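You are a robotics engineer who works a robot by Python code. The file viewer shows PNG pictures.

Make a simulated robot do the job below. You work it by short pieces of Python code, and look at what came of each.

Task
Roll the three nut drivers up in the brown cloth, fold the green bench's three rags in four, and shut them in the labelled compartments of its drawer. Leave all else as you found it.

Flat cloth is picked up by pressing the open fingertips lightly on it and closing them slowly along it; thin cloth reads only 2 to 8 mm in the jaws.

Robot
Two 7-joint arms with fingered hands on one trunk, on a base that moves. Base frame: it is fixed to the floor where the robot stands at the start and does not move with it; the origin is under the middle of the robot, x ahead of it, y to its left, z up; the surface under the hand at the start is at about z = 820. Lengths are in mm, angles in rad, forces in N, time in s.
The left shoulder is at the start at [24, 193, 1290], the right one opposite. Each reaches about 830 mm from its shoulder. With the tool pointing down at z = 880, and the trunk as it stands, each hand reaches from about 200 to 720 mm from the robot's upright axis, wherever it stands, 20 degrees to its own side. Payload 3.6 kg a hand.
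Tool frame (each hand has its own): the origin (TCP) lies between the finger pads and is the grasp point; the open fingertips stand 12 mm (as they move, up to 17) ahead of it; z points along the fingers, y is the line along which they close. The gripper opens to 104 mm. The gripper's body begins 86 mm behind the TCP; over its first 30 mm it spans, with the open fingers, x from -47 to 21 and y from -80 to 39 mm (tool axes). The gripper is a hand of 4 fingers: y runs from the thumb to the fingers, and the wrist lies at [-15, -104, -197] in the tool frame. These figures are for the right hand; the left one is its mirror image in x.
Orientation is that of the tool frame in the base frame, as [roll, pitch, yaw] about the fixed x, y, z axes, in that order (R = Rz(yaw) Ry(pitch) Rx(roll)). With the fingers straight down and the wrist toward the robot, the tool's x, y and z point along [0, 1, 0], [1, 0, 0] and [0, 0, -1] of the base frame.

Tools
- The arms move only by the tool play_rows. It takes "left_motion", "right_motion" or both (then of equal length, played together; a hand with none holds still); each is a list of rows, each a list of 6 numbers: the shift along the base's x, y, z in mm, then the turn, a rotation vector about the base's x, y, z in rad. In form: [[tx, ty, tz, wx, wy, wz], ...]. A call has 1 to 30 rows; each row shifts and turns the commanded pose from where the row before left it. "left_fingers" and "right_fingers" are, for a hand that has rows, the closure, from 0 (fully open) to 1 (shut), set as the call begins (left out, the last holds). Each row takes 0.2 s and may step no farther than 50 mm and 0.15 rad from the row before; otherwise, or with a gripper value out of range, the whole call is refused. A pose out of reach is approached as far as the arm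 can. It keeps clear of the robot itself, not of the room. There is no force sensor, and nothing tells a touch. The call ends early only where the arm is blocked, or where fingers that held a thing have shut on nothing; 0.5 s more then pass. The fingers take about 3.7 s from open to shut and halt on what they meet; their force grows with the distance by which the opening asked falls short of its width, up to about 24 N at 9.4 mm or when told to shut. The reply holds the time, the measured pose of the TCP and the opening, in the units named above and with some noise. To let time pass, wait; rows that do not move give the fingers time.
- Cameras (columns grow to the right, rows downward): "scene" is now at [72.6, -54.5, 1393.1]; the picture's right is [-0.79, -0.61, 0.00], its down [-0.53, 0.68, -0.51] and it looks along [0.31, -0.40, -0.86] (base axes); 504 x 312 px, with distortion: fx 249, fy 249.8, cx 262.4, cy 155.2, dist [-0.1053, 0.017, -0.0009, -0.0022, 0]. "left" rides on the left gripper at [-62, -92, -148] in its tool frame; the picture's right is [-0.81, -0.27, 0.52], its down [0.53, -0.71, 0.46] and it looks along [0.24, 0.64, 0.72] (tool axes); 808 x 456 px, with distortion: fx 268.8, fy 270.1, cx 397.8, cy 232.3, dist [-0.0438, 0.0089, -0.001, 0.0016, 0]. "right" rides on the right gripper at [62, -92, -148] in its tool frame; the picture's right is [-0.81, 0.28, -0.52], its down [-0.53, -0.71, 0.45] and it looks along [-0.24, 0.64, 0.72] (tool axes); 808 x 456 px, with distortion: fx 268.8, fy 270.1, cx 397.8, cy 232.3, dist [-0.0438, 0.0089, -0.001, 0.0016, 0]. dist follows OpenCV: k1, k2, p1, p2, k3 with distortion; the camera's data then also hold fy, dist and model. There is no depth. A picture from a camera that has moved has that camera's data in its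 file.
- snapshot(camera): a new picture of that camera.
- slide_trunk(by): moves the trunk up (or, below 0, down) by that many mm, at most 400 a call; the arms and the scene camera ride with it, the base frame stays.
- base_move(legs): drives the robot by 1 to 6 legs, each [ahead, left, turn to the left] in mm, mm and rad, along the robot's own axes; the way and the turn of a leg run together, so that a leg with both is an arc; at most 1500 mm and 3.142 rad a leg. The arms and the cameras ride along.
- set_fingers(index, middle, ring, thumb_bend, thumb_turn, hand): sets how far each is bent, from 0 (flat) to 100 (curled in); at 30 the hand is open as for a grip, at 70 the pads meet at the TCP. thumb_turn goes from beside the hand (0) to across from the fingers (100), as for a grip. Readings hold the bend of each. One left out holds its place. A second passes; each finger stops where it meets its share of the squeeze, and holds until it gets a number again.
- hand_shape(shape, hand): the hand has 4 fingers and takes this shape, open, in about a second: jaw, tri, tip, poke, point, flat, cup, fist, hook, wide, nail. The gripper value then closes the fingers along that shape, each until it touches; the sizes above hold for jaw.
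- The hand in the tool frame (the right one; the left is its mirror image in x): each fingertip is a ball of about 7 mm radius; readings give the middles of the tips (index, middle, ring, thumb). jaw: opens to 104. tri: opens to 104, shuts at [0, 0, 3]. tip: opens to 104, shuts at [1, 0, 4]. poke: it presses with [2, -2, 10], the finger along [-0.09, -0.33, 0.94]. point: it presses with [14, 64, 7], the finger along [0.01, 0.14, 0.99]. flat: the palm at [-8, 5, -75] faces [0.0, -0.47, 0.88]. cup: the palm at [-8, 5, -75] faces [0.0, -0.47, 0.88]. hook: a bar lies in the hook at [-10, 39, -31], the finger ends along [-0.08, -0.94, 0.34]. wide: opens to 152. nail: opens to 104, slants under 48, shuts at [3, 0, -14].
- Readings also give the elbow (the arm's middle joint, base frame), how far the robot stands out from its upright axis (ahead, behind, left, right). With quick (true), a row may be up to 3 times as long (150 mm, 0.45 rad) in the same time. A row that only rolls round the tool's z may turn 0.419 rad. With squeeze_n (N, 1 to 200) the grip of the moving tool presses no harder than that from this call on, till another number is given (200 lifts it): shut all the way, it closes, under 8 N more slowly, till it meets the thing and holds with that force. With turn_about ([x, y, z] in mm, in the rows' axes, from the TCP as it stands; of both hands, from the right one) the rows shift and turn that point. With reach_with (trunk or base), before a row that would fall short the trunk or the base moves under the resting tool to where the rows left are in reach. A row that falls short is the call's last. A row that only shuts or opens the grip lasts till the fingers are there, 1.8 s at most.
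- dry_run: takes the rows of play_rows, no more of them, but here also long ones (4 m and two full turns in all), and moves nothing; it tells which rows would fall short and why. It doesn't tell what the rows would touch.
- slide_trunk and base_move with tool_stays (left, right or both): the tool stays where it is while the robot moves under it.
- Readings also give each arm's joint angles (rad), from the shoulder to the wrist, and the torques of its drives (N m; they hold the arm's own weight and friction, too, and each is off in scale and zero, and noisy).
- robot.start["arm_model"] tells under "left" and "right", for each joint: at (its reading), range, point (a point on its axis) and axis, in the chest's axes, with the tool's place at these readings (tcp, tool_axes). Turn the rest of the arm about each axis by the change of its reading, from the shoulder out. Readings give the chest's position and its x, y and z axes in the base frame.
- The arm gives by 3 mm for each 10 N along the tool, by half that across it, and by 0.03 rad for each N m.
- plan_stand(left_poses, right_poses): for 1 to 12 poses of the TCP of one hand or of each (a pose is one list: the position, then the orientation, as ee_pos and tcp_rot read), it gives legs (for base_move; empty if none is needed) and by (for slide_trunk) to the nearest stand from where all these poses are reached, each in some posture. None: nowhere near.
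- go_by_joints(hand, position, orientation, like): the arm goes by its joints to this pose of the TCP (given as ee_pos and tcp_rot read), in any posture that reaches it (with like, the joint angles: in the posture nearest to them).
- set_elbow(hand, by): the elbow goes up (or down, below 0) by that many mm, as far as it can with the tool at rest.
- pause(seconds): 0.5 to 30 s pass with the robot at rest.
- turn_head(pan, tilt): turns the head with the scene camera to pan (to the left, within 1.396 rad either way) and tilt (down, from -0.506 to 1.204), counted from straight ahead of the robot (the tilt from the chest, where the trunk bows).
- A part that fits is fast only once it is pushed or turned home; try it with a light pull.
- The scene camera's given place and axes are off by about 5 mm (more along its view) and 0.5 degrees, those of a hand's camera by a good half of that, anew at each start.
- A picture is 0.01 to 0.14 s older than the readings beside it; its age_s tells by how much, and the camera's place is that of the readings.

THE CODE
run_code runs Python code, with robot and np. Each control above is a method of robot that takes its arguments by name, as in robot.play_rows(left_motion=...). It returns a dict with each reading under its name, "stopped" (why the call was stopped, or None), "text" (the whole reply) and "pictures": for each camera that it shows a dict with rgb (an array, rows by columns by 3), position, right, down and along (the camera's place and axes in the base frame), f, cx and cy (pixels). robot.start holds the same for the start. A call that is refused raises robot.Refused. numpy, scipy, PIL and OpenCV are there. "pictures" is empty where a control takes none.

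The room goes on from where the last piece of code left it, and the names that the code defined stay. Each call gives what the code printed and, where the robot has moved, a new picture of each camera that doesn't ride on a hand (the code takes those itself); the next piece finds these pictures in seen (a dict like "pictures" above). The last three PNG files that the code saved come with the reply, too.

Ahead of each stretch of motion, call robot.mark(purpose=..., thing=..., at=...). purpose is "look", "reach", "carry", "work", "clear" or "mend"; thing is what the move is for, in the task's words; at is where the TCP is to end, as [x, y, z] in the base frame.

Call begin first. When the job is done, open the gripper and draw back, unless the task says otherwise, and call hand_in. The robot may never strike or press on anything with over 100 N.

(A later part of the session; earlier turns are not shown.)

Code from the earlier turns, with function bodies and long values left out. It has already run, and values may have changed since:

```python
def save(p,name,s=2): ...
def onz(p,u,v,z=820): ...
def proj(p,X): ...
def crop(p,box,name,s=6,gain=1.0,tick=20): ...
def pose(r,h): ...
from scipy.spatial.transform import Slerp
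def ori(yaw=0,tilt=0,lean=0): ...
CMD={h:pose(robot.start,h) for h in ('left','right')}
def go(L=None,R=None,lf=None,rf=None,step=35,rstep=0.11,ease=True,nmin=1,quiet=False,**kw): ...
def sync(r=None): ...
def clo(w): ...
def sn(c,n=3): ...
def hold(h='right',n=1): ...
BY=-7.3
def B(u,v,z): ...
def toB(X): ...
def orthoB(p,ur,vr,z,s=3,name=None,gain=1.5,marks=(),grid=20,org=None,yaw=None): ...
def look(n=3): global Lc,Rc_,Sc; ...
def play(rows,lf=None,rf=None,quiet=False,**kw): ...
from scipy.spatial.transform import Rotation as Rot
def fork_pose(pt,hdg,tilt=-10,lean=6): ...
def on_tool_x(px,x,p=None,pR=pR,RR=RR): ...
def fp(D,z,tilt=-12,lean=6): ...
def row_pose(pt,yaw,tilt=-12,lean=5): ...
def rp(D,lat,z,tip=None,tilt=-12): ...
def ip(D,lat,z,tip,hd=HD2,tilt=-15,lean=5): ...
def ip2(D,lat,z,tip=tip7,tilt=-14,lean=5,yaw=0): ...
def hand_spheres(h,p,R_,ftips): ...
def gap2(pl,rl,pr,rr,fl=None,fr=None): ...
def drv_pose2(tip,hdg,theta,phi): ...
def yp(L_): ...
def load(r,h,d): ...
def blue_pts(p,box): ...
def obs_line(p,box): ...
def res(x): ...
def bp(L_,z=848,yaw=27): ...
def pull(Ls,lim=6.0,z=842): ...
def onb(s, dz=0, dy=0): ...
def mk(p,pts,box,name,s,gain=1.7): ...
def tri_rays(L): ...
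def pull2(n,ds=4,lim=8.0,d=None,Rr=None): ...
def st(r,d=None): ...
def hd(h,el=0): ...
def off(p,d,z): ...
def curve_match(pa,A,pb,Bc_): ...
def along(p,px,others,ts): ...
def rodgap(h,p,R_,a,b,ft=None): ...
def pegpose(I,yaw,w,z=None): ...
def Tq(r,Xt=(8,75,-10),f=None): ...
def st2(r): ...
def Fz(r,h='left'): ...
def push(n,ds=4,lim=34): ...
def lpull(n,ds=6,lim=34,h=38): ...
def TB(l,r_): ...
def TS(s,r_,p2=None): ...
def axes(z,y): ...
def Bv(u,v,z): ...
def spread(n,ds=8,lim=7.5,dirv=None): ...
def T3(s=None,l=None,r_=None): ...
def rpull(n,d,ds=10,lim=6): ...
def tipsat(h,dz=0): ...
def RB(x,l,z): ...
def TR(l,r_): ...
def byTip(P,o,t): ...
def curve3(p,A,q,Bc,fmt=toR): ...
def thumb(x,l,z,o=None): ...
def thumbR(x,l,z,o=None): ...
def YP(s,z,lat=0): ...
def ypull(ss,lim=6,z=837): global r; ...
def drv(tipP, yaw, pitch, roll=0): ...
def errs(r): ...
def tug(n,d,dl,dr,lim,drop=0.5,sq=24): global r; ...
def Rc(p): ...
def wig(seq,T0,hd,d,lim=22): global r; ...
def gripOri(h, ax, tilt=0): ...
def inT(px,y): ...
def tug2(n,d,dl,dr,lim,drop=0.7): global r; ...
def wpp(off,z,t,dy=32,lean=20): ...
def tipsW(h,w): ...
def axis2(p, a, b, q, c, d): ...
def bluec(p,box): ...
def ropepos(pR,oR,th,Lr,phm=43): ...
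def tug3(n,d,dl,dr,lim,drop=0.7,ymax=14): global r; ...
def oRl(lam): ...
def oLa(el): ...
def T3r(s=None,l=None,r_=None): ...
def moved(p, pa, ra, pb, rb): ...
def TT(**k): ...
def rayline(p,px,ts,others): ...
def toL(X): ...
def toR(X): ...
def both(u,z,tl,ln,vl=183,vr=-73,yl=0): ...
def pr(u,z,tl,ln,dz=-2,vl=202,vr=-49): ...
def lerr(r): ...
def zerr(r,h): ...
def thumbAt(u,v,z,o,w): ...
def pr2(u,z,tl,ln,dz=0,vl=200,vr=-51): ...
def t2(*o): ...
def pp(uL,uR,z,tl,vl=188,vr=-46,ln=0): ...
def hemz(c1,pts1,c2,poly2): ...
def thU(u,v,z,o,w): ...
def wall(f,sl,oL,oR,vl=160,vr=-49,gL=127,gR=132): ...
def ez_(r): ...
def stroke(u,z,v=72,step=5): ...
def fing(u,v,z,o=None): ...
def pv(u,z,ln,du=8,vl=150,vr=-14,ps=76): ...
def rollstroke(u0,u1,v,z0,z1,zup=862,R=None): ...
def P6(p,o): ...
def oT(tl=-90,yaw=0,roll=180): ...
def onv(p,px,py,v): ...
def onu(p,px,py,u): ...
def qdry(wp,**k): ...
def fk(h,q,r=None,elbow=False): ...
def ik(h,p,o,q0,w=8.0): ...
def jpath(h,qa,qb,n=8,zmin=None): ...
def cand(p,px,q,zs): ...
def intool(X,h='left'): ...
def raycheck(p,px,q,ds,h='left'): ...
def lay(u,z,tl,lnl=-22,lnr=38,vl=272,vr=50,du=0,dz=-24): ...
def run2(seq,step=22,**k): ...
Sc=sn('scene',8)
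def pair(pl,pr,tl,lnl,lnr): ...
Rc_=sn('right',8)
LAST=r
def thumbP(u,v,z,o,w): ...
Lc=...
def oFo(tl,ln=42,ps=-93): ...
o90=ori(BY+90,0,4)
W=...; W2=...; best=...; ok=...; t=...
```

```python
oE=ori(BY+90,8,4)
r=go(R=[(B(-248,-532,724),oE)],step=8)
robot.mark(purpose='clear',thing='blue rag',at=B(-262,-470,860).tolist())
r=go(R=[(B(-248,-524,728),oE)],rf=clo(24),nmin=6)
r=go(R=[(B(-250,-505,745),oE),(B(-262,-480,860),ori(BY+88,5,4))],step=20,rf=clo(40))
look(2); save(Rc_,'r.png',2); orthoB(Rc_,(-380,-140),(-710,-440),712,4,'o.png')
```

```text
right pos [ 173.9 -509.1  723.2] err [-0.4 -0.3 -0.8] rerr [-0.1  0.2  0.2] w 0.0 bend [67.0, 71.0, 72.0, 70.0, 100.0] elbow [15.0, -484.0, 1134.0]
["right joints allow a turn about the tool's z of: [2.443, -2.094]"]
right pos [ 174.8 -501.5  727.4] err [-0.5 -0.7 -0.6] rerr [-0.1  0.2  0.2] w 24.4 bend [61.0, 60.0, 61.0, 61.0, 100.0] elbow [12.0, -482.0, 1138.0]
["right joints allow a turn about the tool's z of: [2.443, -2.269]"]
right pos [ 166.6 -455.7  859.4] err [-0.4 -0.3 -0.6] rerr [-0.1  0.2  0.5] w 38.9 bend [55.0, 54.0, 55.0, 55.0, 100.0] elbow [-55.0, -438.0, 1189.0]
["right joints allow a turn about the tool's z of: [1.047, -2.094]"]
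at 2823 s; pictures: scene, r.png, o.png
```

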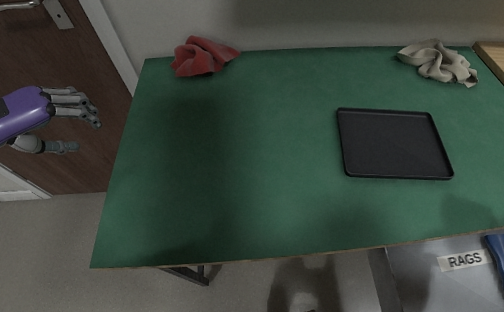

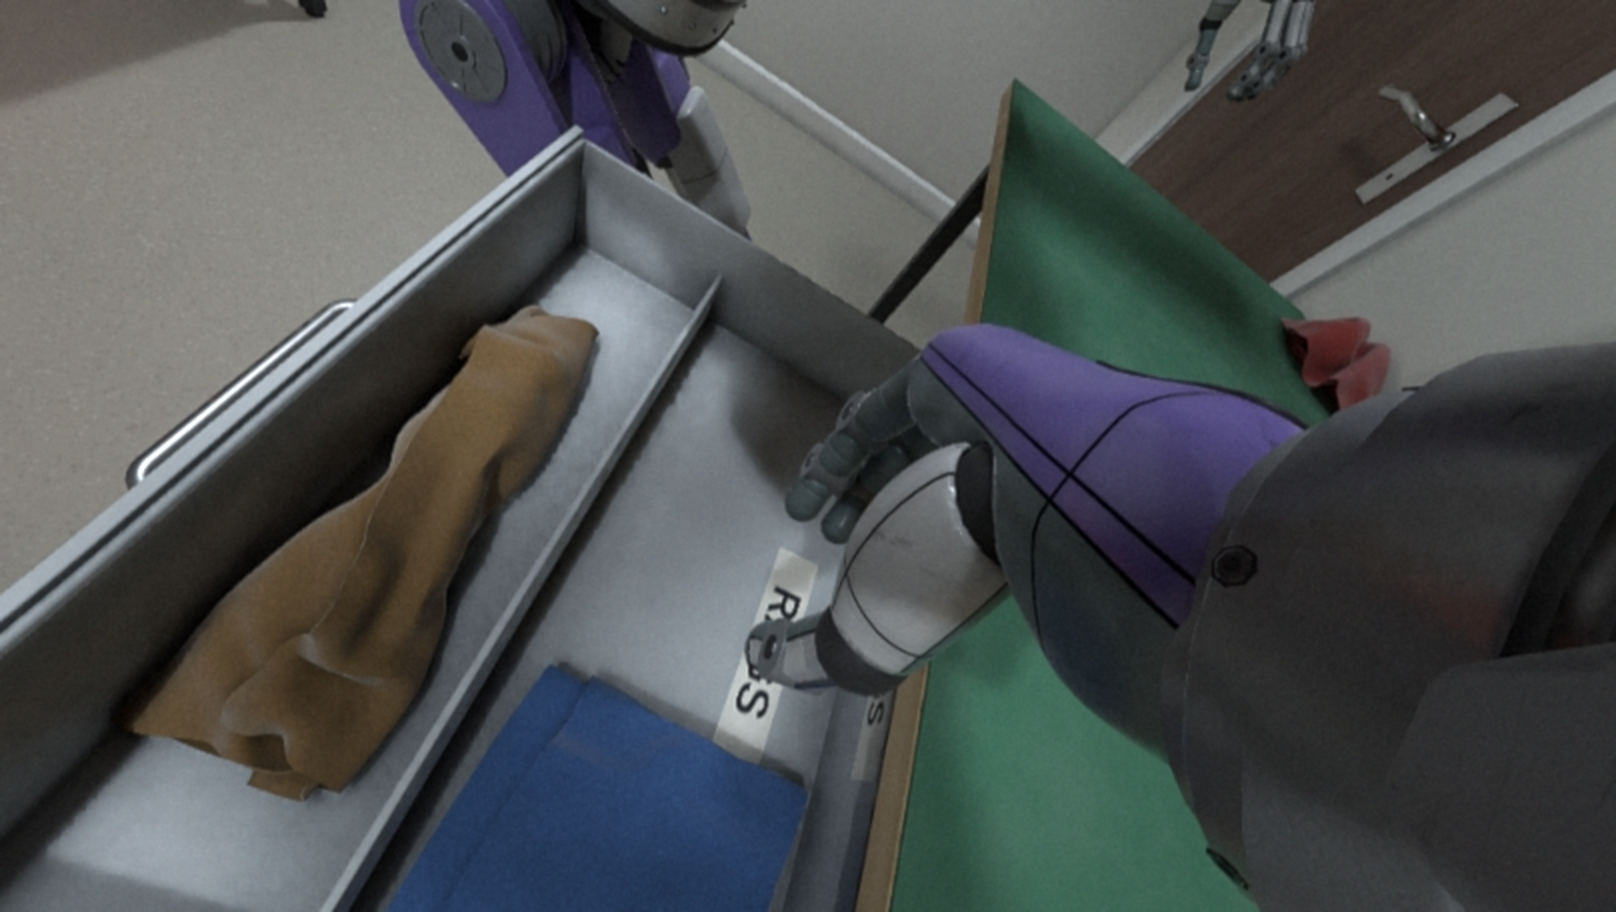

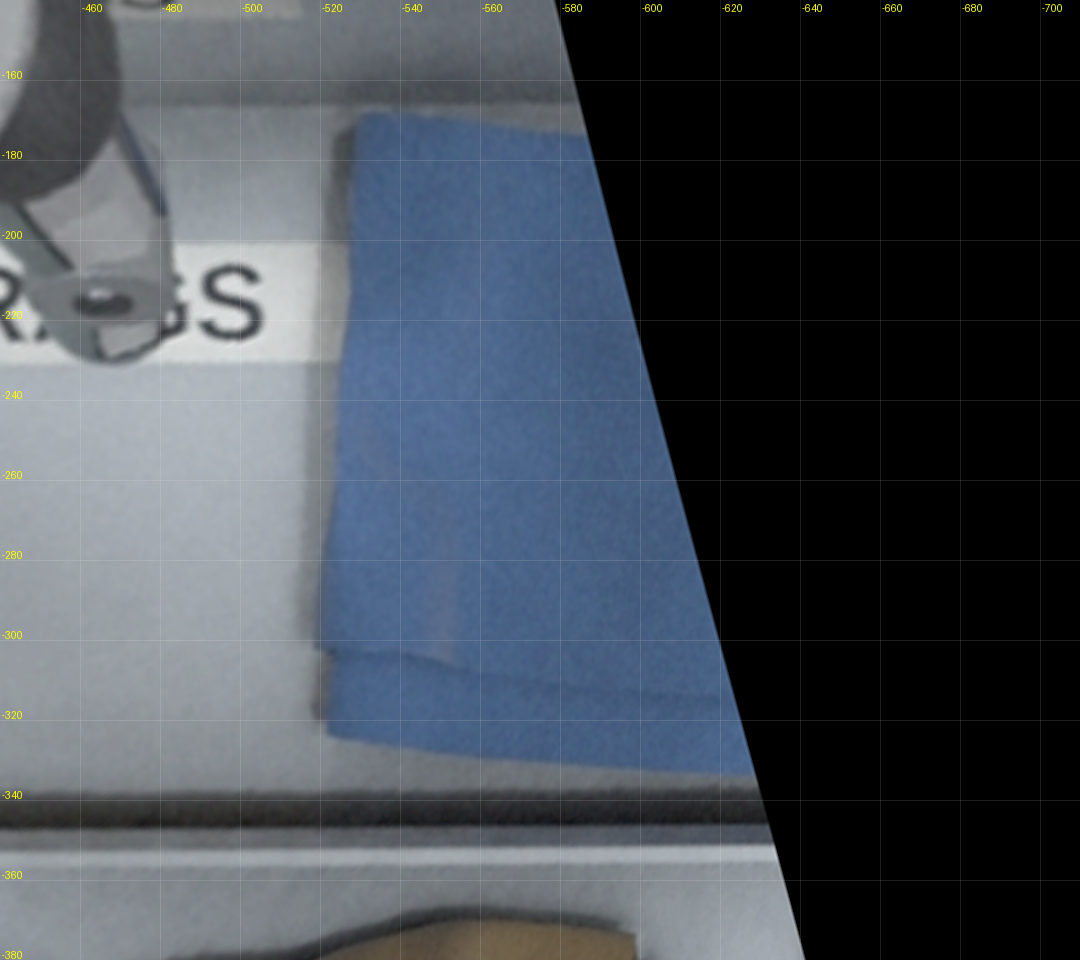

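```python
robot.mark(purpose='reach',thing='beige rag',at=B(200,-430,905).tolist())
W=[(B(-245,-560,885),ori(BY+35,0,0))]
W2=[(B(-60,-540,920),ori(BY+10,-18,0)),(B(170,-430,915),ori(BY-10,-28,0))]
ok,t=qdry({'right':W+W2}); print(ok,t)
if ok:
    r=go(R=W)
    p=sn('right',3); orthoB(p,(-380,-140),(-710,-440),712,4,'o.png')
    r=go(R=W2,rf=clo(45))
    print(r['right_joint angles'])
    look(4); save(Rc_,'r.png',2); crop(Sc,(380,25,495,105),'s.png',12,1.3)
```

```text
True every row is in reach
right pos [ 173.3 -537.3  885. ] err [-0.4 -0.4  0. ] rerr [ 0.2  0.  -0. ] w 38.9 bend [55.0, 54.0, 55.0, 55.0, 100.0] elbow [-97.0, -402.0, 1184.0]
["right joints allow a turn about the tool's z of: [0.349, -2.269]"]
right pos [ 601.4 -461.1  914.7] err [-0.5 -0.4 -0.3] rerr [ 0.1 -0.1  0.2] w 44.0 bend [53.0, 53.0, 53.0, 53.0, 100.0] elbow [253.0, -442.9, 1275.0]
["right joints allow a turn about the tool's z of: [0.0, -0.698]"]
[-0.023, 2.234, -0.272, 1.972, 2.862, 0.7, -0.485]
at 2829 s; pictures: scene, o.png, r.png, s.png
```

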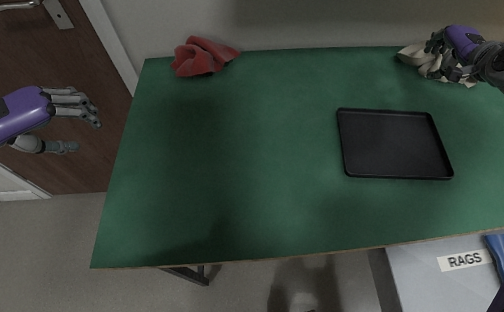

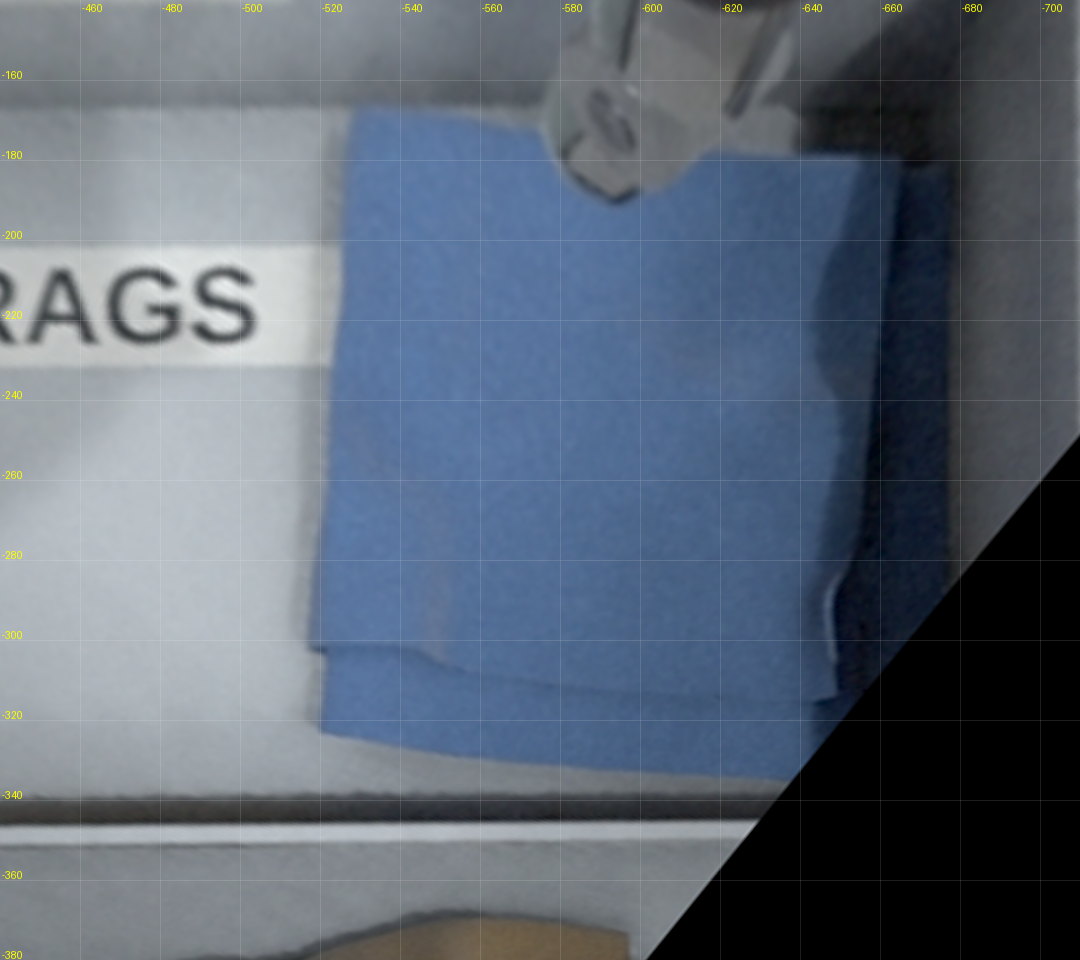

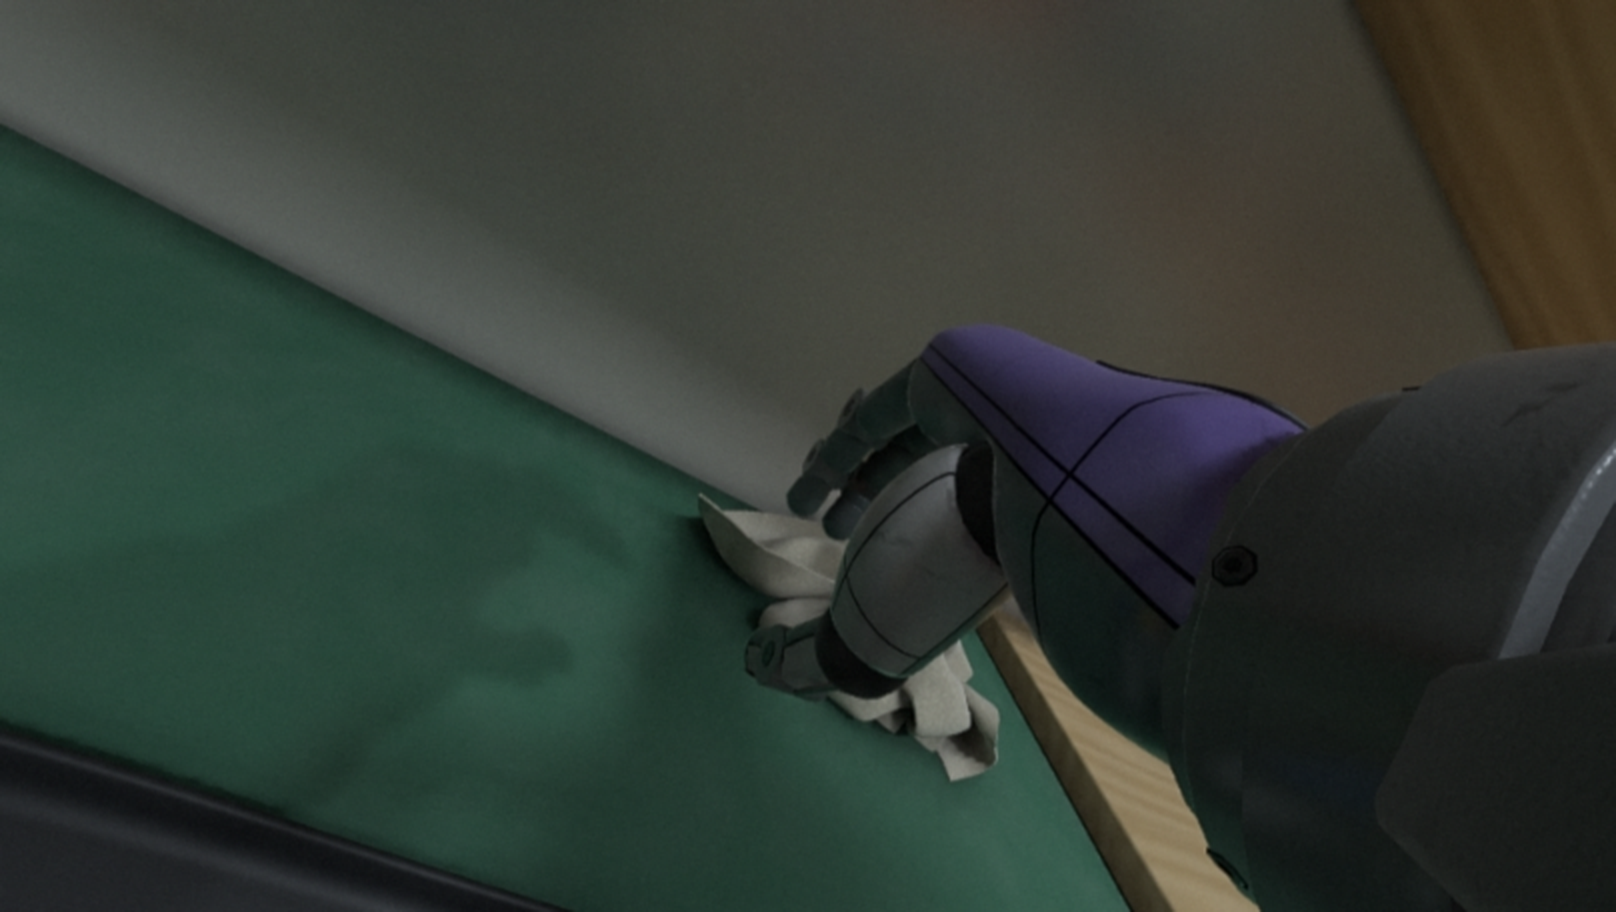

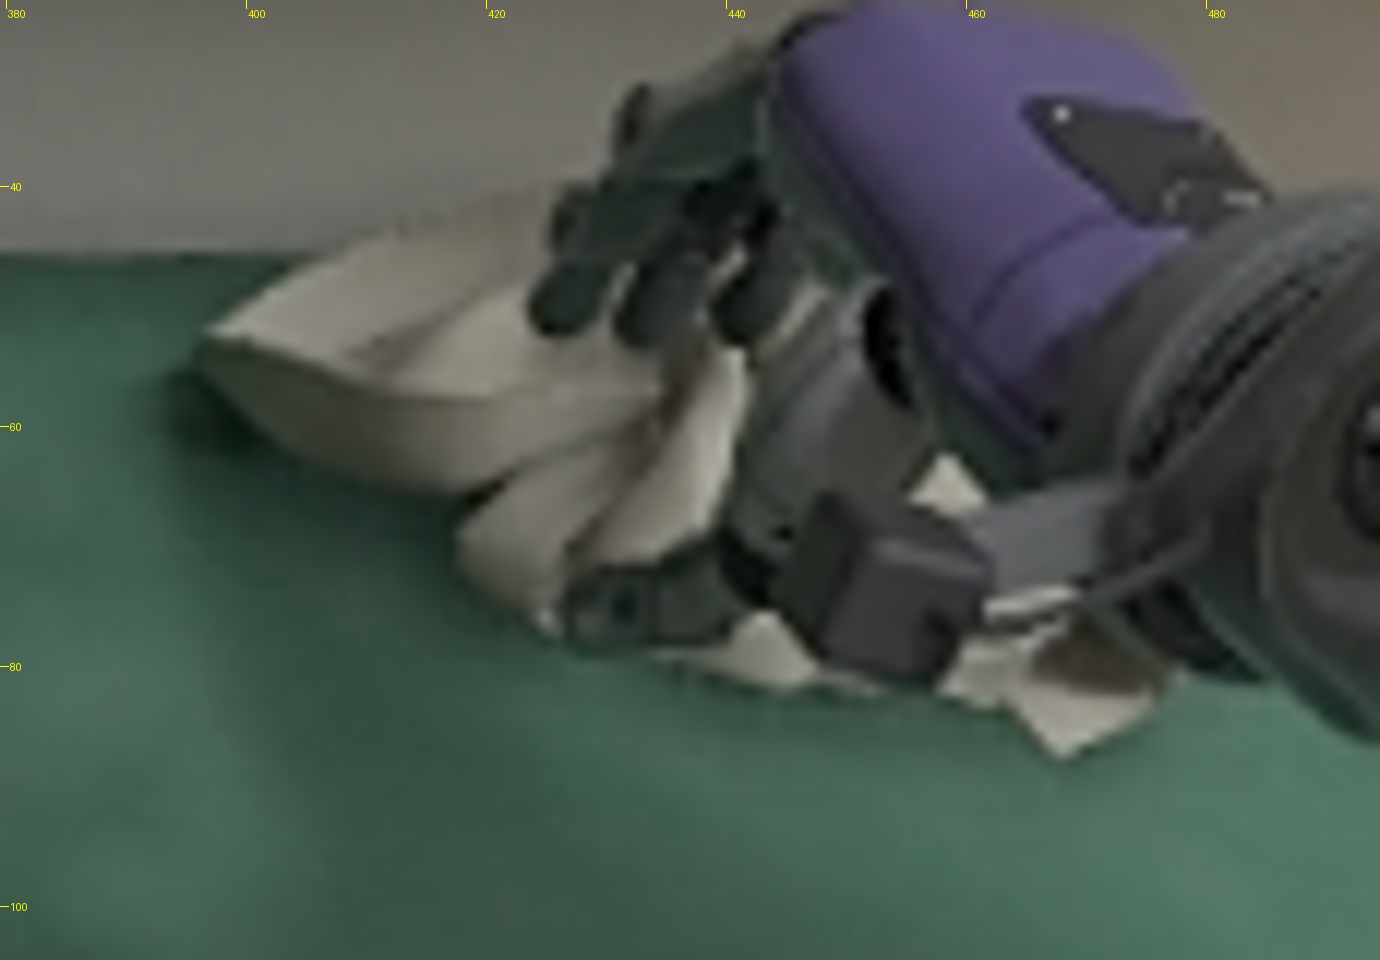

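```python
Rc_=sn('right',8)
crop(Rc_,(335,235,435,325),'r.png',12,1.8)
print('tip',t2((Rc_,(350,247)),(Sc,(396.5,52))))
print('near hem');raycheck(Rc_,(380,273),Sc,range(270,360,15),'right')
print('far hem');raycheck(Rc_,(380,257),Sc,range(300,390,15),'right')
print('keel');raycheck(Rc_,(370,288),Sc,range(280,360,15),'right')
```

```text
tip (array([ 290., -425.,  853.]), array([0.5, 0.5]))
near hem
   270 [ 239. -449.  871.] [416.  58.] d 742 tool [-7. 43. 72.]
   285 [ 251. -455.  864.] [415.  57.] d 752 tool [-11.  50.  84.]
   300 [ 262. -461.  857.] [414.  57.] d 762 tool [-15.  58.  97.]
   315 [ 274. -467.  850.] [413.  57.] d 773 tool [-19.  66. 109.]
   330 [ 286. -473.  842.] [412.  56.] d 783 tool [-23.  73. 121.]
   345 [ 297. -479.  835.] [411.  56.] d 794 tool [-27.  81. 133.]
far hem
   300 [ 273. -454.  869.] [412.  51.] d 758 tool [-6. 72. 90.]
   315 [ 285. -460.  862.] [411.  50.] d 768 tool [ -9.  80. 102.]
   330 [ 297. -465.  856.] [410.  49.] d 779 tool [-13.  88. 114.]
   345 [ 309. -471.  849.] [409.  49.] d 789 tool [-16.  97. 126.]
   360 [ 322. -477.  842.] [408.  48.] d 800 tool [-20. 105. 138.]
   375 [ 334. -482.  836.] [407.  48.] d 811 tool [-23. 113. 150.]
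keel
   280 [ 238. -451.  851.] [413.  65.] d 745 tool [-9. 32. 89.]
   295 [ 249. -457.  843.] [412.  65.] d 755 tool [-12.  39. 102.]
   310 [ 260. -462.  835.] [411.  64.] d 765 tool [-16.  46. 115.]
   325 [ 271. -468.  827.] [410.  64.] d 775 tool [-20.  53. 128.]
   340 [ 283. -474.  819.] [409.  64.] d 786 tool [-24.  60. 141.]
   355 [ 294. -480.  811.] [408.  64.] d 796 tool [-28.  66. 153.]
at 2829 s; pictures: r.png
```

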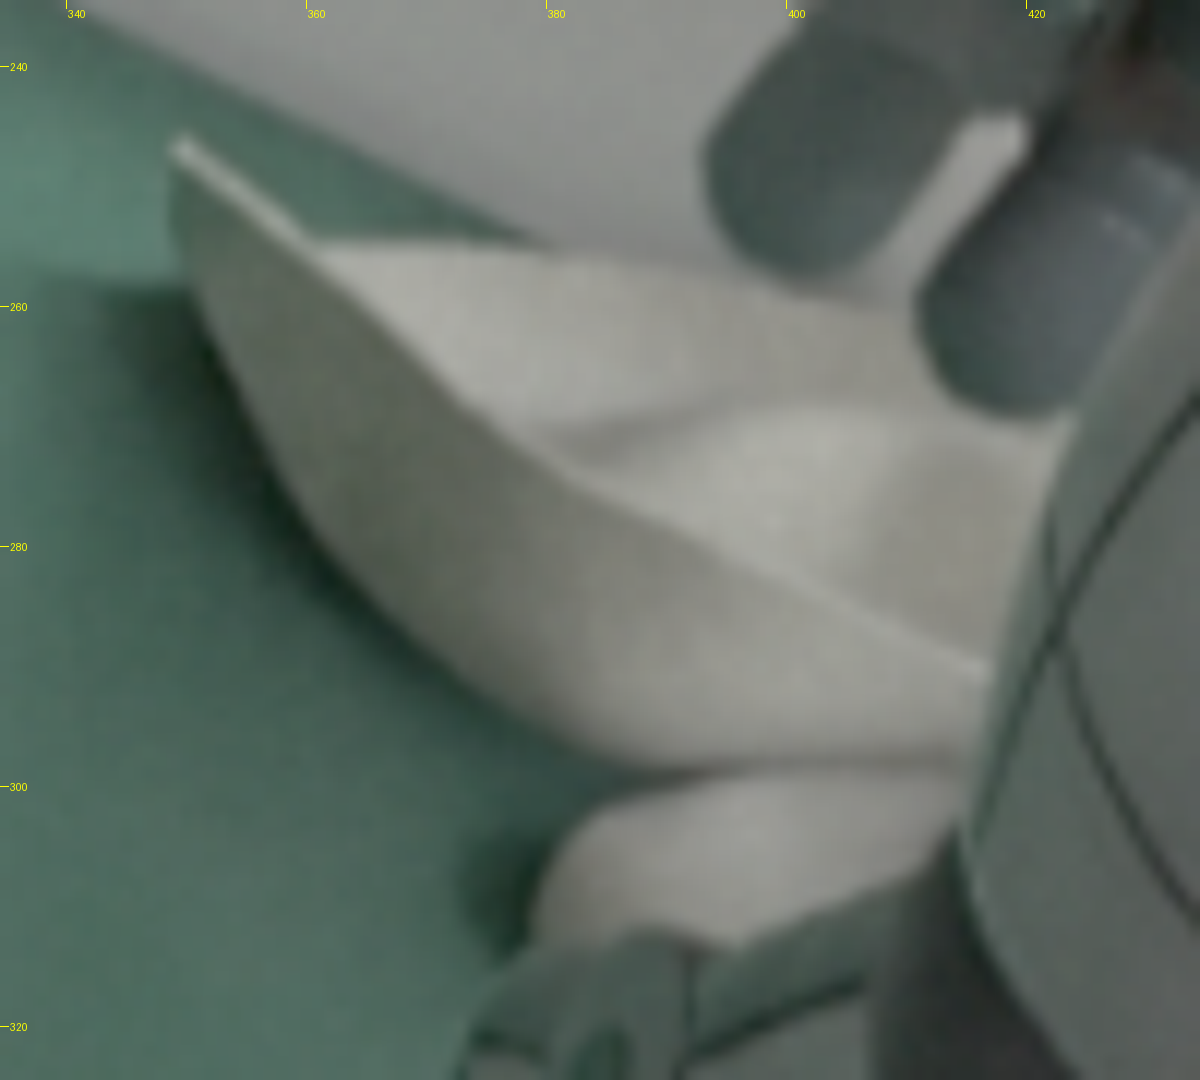

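```python
og=ori(BY-38,-15,0)
W=[(B(265,-425,900),og),(B(280,-438,845),og)]
W2=[(B(230,-400,930),ori(BY-25,-25,10)),(B(120,-200,1000),ori(BY,-25,30)),(B(20,-40,1100),ori(BY+5,-18,40)),(B(-20,-10,1200),ori(BY+10,-15,45))]
print(qdry({'right':W})); print(qdry({'right':W+W2}))
qn=np.array(LAST['right_joint angles'])
qb,e=ik('right',*W[0],[0.9,0.8,-1.0,1.3,0.0,-0.8,1.8],1.0); print(qb.round(2),e,toB(fk('right',qb,elbow=True)[2]).round())
for P,O in jpath('right',qn,qb,8): print('  ',toB(P).round(), (O.as_matrix()[:,2]).round(2), toB(P+O.apply([-15,-104,-197])).round(), toB(P+O.apply([62,-92,-148])).round())
```

```text
(False, 'right hand would fall short: row 2, 3, 4, 5, 6 (row 2: joint 2, 5 at its end (1 is at the shoulder); short by 18.0 mm and 0.087 rad; another posture of the arm reaches the last pose; with reach_with t')
(False, 'right hand would fall short: row 2, 3, 4, 5, 6, 22, 23, 24, 25, 26, 27, 28, 29 (row 2: joint 2, 5 at its end (1 is at the shoulder); short by 16.0 mm and 0.07 rad; the last pose is in reach with the t')
[ 1.48  0.97 -0.84  1.45  0.39 -1.31  1.18] 0.008025222167066238 [-133. -446. 1034.]
   [ 169. -431.  914.] [ 0.45 -0.14 -0.88] [ -15. -414. 1039.] [  31. -344. 1002.]
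   [ 168. -423.  929.] [ 0.48  0.07 -0.87] [ -17. -450. 1051.] [  20. -370. 1028.]
   [ 156. -418.  924.] [ 0.44  0.22 -0.87] [ -19. -476. 1051.] [  10. -390. 1035.]
   [ 145. -416.  902.] [ 0.34  0.29 -0.89] [ -14. -490. 1041.] [   9. -402. 1027.]
   [ 142. -417.  871.] [ 0.24  0.3  -0.92] [ 1.000e+00 -4.890e+02  1.028e+03] [  22. -401. 1010.]
   [ 155. -420.  843.] [ 0.15  0.24 -0.96] [  27. -473. 1018.] [  51. -388.  993.]
   [ 183. -424.  831.] [ 0.11  0.14 -0.99] [  61. -443. 1018.] [  95. -364.  983.]
   [ 223. -427.  847.] [ 0.11 -0.01 -0.99] [ 100. -399. 1032.] [ 148. -333.  988.]
   [ 265. -425.  900.] [ 0.18 -0.18 -0.97] [ 136. -344. 1063.] [ 203. -298. 1019.]
at 2829 s; pictures: scene
```

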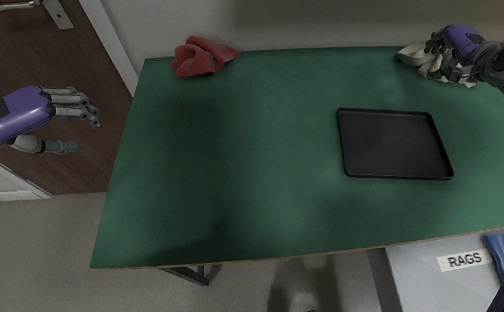

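```python
E=(B(245,-412,975),ori(BY-35,-18,0))
qb,e=ik('right',*E,[1.4,0.9,-0.9,1.45,0.3,-1.3,1.3],1.0); print(qb.round(2),e,toB(fk('right',qb,elbow=True)[2]).round())
Wj=jpath('right',qn,qb,8); print([toB(P).round().tolist() for P,O in Wj])
if min(P[2] for P,O in Wj)>868:
    try:
        r=robot.go_by_joints(hand='right',position=E[0].tolist(),orientation=E[1].as_euler('xyz').tolist(),like=qb.tolist()); LAST=r
        print(r['stopped'],r['right_joint angles'],toB(pose(r,'right')[0])); CMD['right']=pose(r,'right')
        W=[(B(272,-432,885),og)]
        ok,t=qdry({'right':W+[(B(280,-438,845),og)]}); print(ok,t)
        if ok:
            r=go(R=W,rf=clo(32),step=22)
            look(3); crop(Rc_,(320,200,520,380),'r.png',6,1.8); crop(Sc,(360,15,480,95),'s.png',10,1.3)
    except robot.Refused as ex: print(ex)
```

```text
[ 1.55  1.06 -0.81  1.65  0.44 -1.44  1.13] 0.0021106200134501703 [-143. -463. 1059.]
[[169.0, -431.0, 914.0], [164.0, -410.0, 931.0], [149.0, -394.0, 931.0], [134.0, -385.0, 916.0], [130.0, -383.0, 895.0], [142.0, -388.0, 879.0], [171.0, -398.0, 881.0], [209.0, -407.0, 911.0], [245.0, -412.0, 975.0]]
None [1.508, 1.033, -0.74, 1.649, 0.422, -1.454, 1.093] [ 245.22295749 -411.87935262  975.2       ]
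True every row is in reach
right pos [ 703.  -475.9  885.2] err [ 0.2 -0.2  0.2] rerr [-0.3 -0.4  0.1] w 31.9 bend [57.0, 58.0, 57.0, 57.0, 100.0] elbow [301.0, -432.0, 1024.0]
["right joints allow a turn about the tool's z of: [1.222, -1.745]"]
at 2834 s; pictures: scene, r.png, s.png
```

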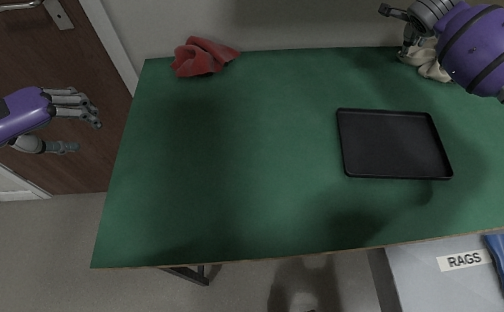

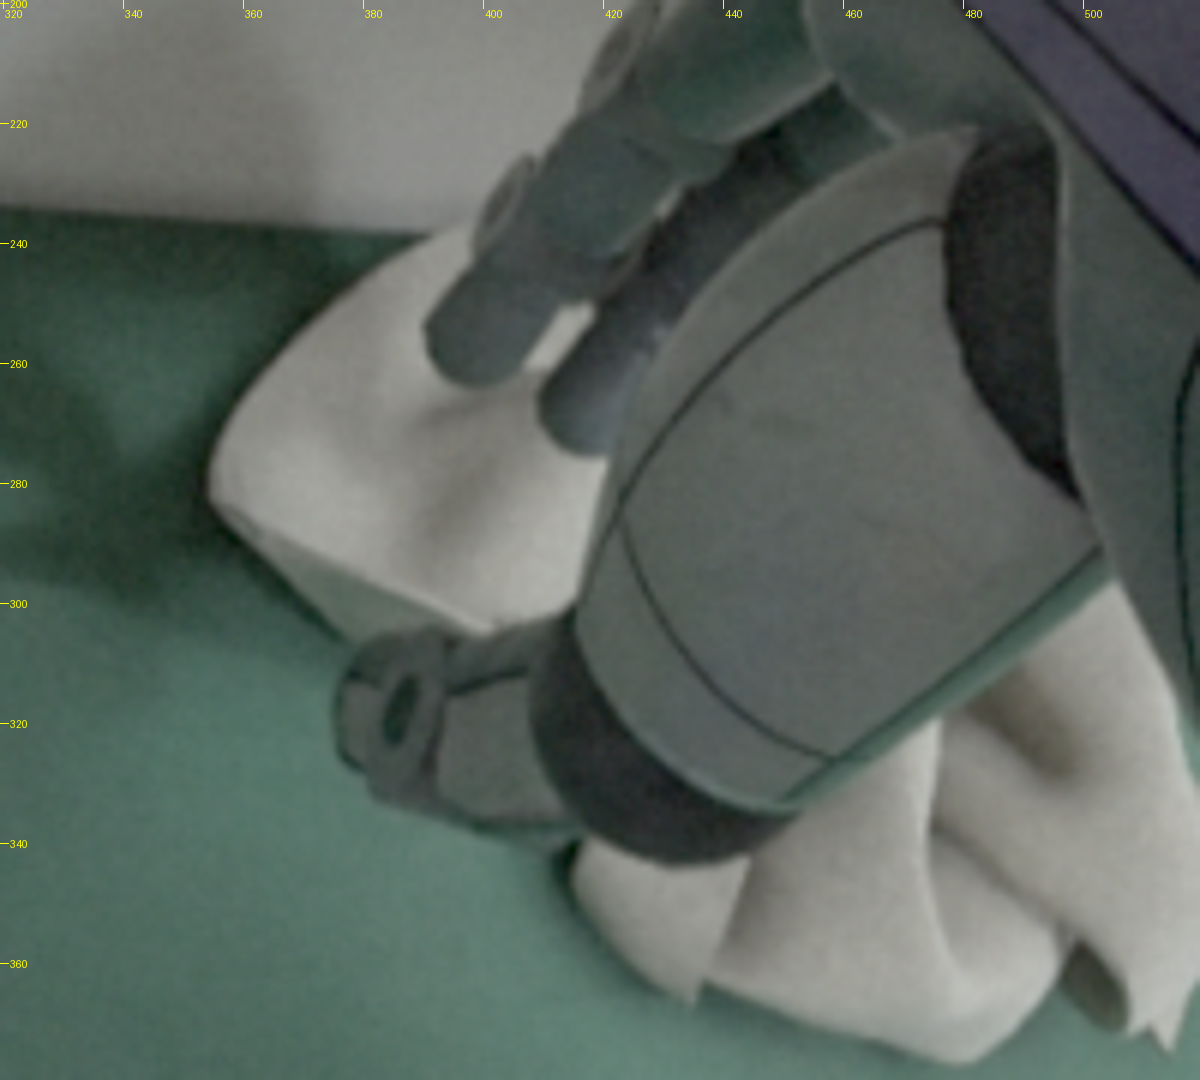

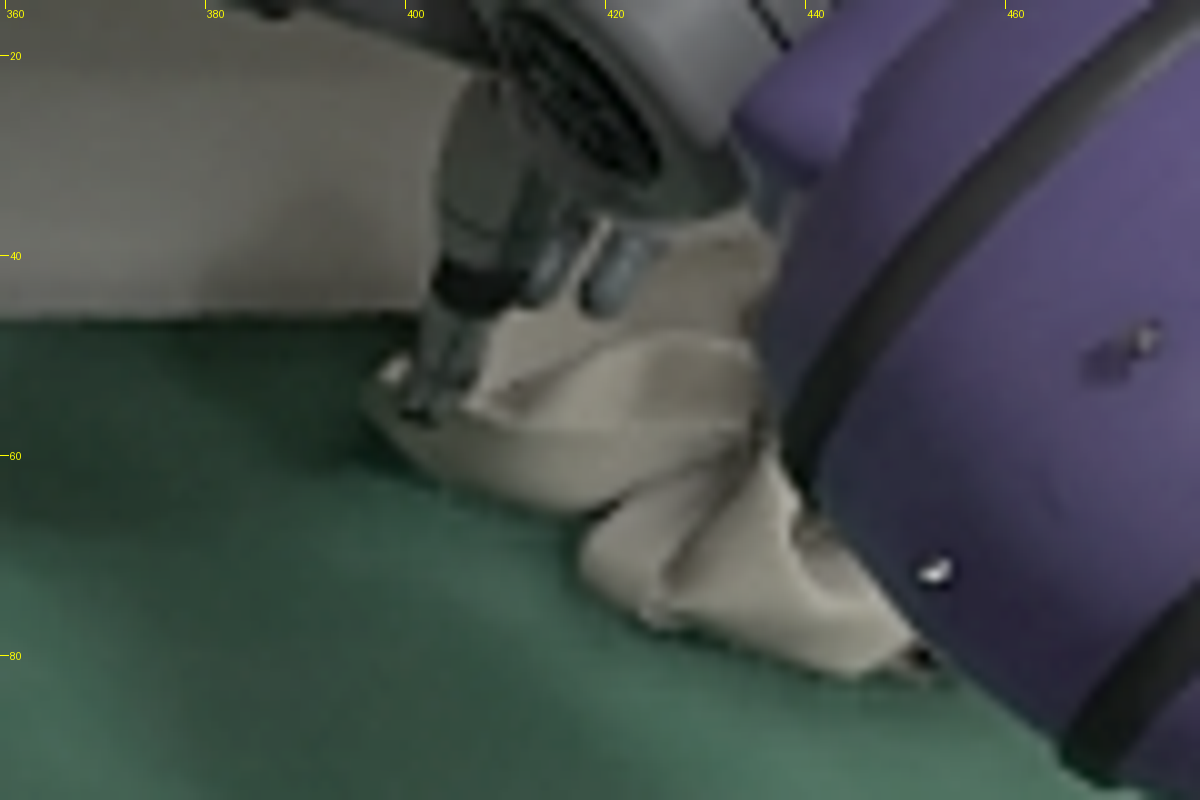

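```python
print(np.round(proj(Rc_,B(290,-425,853))), toB(onz(Rc_,362,286,853)).round(), toB(onz(Rc_,398,303,855)).round(), toB(onz(Rc_,398,303,848)).round())
r=go(R=[(B(281,-438,844),og)],step=11)
look(1); crop(Rc_,(320,200,520,380),'r0.png',5,1.8)
r=play(hold('right',1),rf=1.0,squeeze_n=20)
r=play(hold('right',2)); print(r['right_fingertips'])
robot.mark(purpose='carry',thing='beige rag',at=B(-20,-10,1200).tolist())
r=go(R=[(B(262,-418,895),ori(BY-32,-20,5))],step=14)
look(2); crop(Rc_,(320,200,560,420),'r.png',5,1.8)
```

```text
[360. 285.] [ 289. -427.  853.] [ 270. -453.  855.] [ 273. -460.  848.]
right pos [ 710.5 -482.8  844.6] err [-0.5 -0.   0.6] rerr [-0.2  0.   0.2] w 31.9 bend [57.0, 58.0, 57.0, 57.0, 100.0] elbow [306.0, -421.0, 1010.0]
["right joints allow a turn about the tool's z of: [1.047, -1.571]"]
right pos [ 710.4 -482.8  844.5] err [-0.6 -0.   0.5] rerr [-0.2  0.   0.2] w 0.0 bend [70.0, 70.0, 72.0, 70.0, 100.0] elbow [306.0, -421.0, 1010.0]
["right joints allow a turn about the tool's z of: [1.047, -1.571]"]
right pos [ 710.5 -482.7  844.5] err [-0.5  0.1  0.5] rerr [-0.2  0.   0.2] w 0.0 bend [70.0, 70.0, 72.0, 70.0, 100.0] elbow [306.0, -421.0, 1010.0]
["right joints allow a turn about the tool's z of: [1.047, -1.571]"]
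[[6.4, 1.7, 4.3], [-7.2, 3.8, 5.2], [-27.3, 0.4, 0.3], [-1.0, -8.2, 3.0]]
right pos [ 694.  -460.3  895.5] err [-0.7  0.2  0.5] rerr [-0.1 -0.1 -0.4] w 0.0 bend [70.0, 71.0, 72.0, 70.0, 100.0] elbow [267.0, -453.0, 1024.0]
["right joints allow a turn about the tool's z of: [1.92, -1.92]"]
at 2840 s; pictures: scene, r0.png, r.png
```

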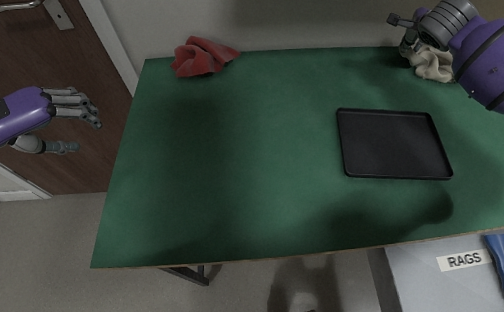

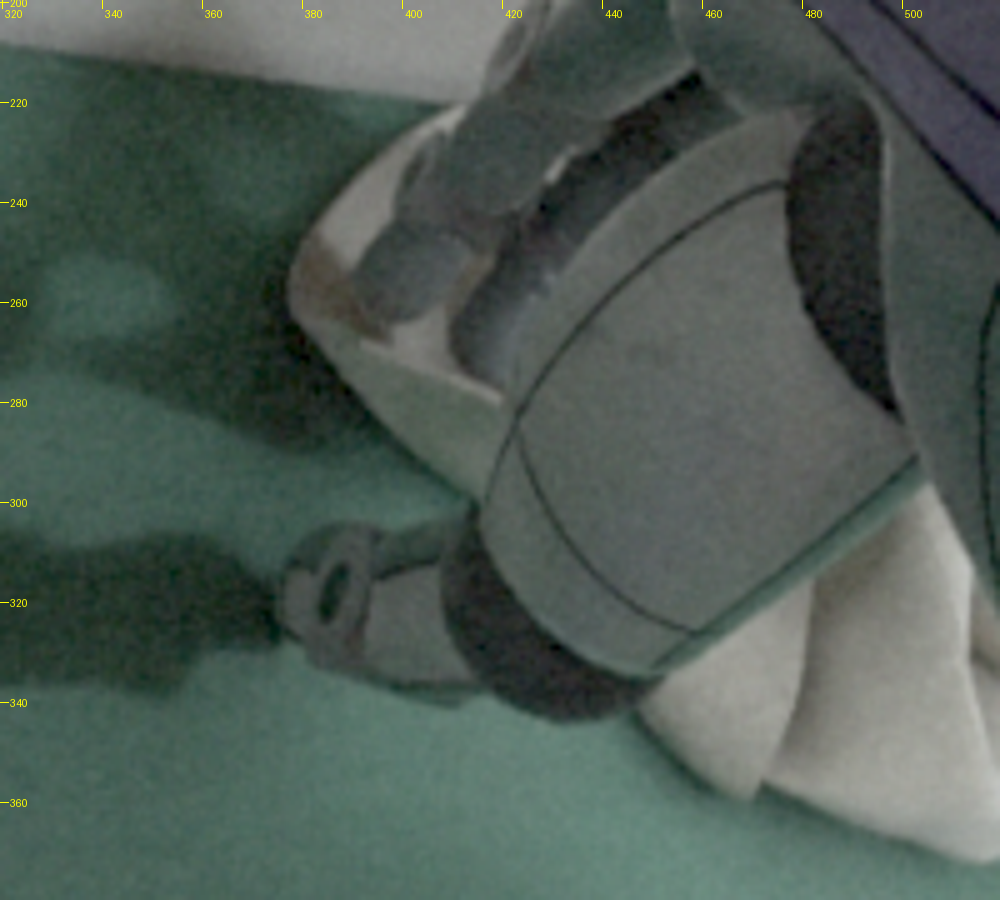

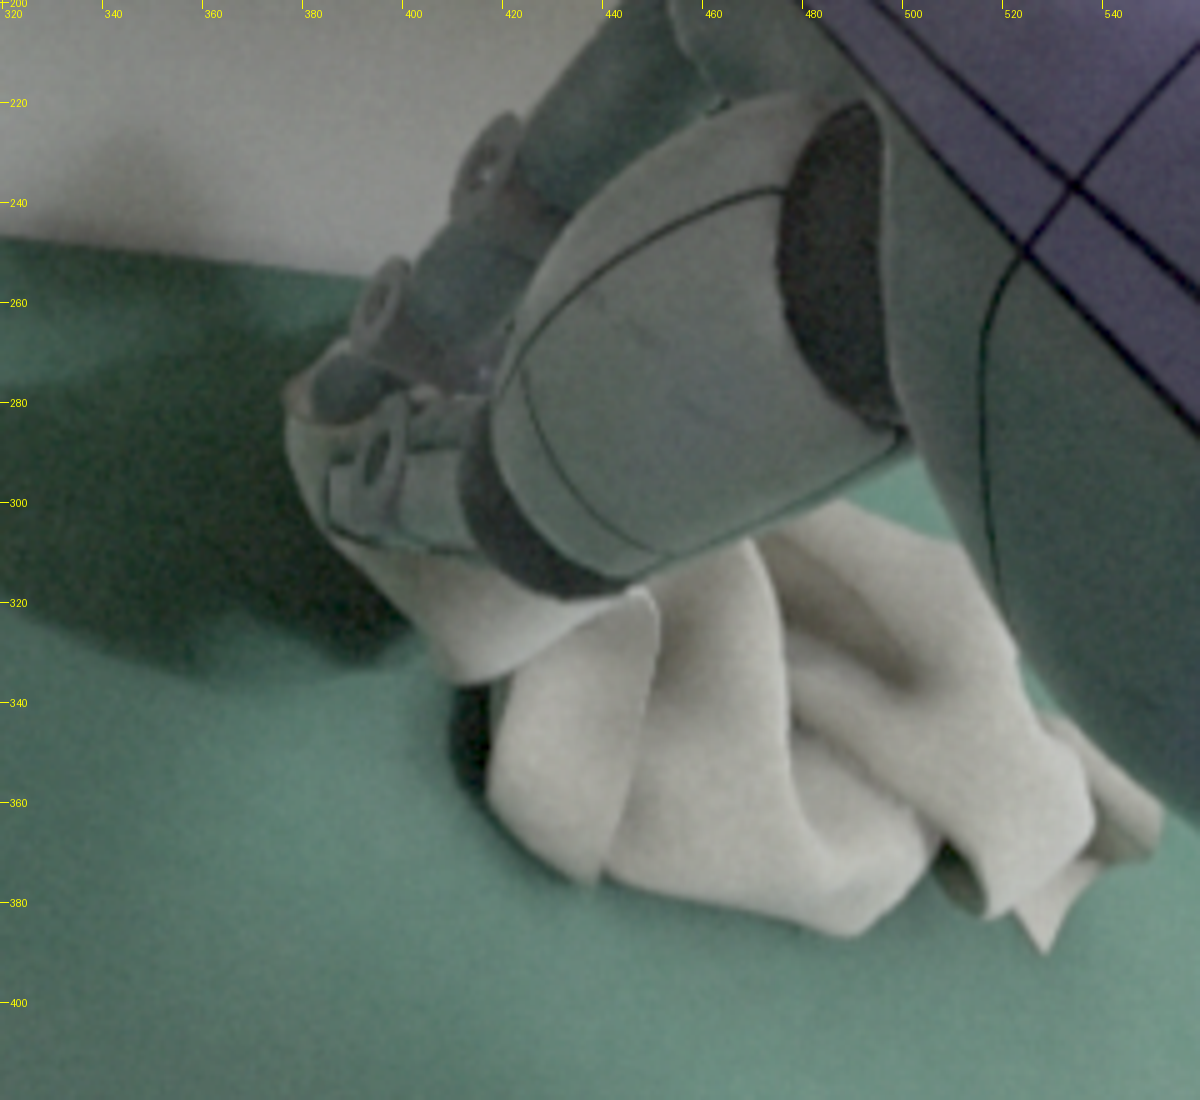

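```python
W=[(B(235,-320,985),ori(BY-20,-28,15)),(B(190,-120,1015),ori(BY-5,-28,30)),(B(10,0,1075),ori(BY+5,-18,40))]
eL=(B(-30,225,985),ori(BY-15,-15,-55)); pl,ol=CMD['left']; sl=Slerp([0,1],Rot.concatenate([ol,eL[1]]))
WL=[(pl+(eL[0]-pl)*f,sl(f)) for f in (0.3,0.7,1.0)]
ok,t=qdry({'right':W,'left':WL},step=28); print(ok,t)
if ok:
    r=go(L=WL,R=W,step=28,lf=clo(44))
    r=robot.slide_trunk(by=140,tool_stays='left'); LAST=r; sync(r); print(r['stopped'],toB(pose(r,'right')[0]).round(),toB(pose(r,'left')[0]).round(),r['chest position'])
    r=robot.pause(seconds=3); LAST=r
    look(3); save(Sc,'s.png',3); save(Lc,'l.png',2); save(Rc_,'r.png',2)
```

```text
False right hand would fall short: row 23, 24 (row 23: joint 4 at its end (1 is at the shoulder); short by 11.0 mm and 0.017 rad; the last pose is in reach with the trunk moved by 100.0 mm; with reach_with
at 2840 s; pictures: scene
```

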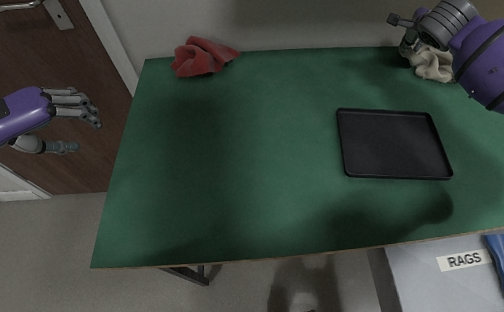

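```python
W=[(B(235,-320,985),ori(BY-20,-28,15)),(B(190,-120,1015),ori(BY-5,-28,30)),(B(35,55,1078),ori(BY,-15,36))]
eL=(B(-20,270,985),ori(BY-15,-15,-55))
WL=[(pl+(eL[0]-pl)*f,sl(f)) for f in (0.3,0.7,1.0)]
ok,t=qdry({'right':W,'left':WL},step=28); print(ok,t,gap2(*WL[-1],*W[-1]))
if ok:
    r=go(L=WL,R=W,step=28,lf=clo(44))
    r=robot.slide_trunk(by=140,tool_stays='left'); LAST=r; sync(r); print(r['stopped'],toB(pose(r,'right')[0]).round(),toB(pose(r,'left')[0]).round(),r['chest position'])
    r=robot.pause(seconds=3); LAST=r
    look(3); save(Sc,'s.png',3); save(Lc,'l.png',2); save(Rc_,'r.png',2)
```

```text
True every row is in reach (np.float64(200.5), 0, 0)
left pos [502.1 258.6 983.3] err [-0.3  0.8 -1.7] rerr [ 0.1  0.1 -0.3] w 43.7 bend [53.0, 53.0, 53.0, 54.0, 100.0] elbow [162.0, 492.0, 1046.0]
right pos [ 529.2   37.2 1078.1] err [-0.4 -0.3  0.1] rerr [-0.1 -0.3 -0.2] w 0.0 bend [70.0, 71.0, 72.0, 70.0, 100.0] elbow [403.0, -297.0, 1018.0]
["left joints allow a turn about the tool's z of: [1.396, -1.047]", "right joints allow a turn about the tool's z of: [1.222, -4.538]"]
None [  35.   55. 1218.] [-20. 270. 983.] [62.9, -0.0, 1289.3]
at 2853 s; pictures: scene, s.png, l.png, r.png
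```

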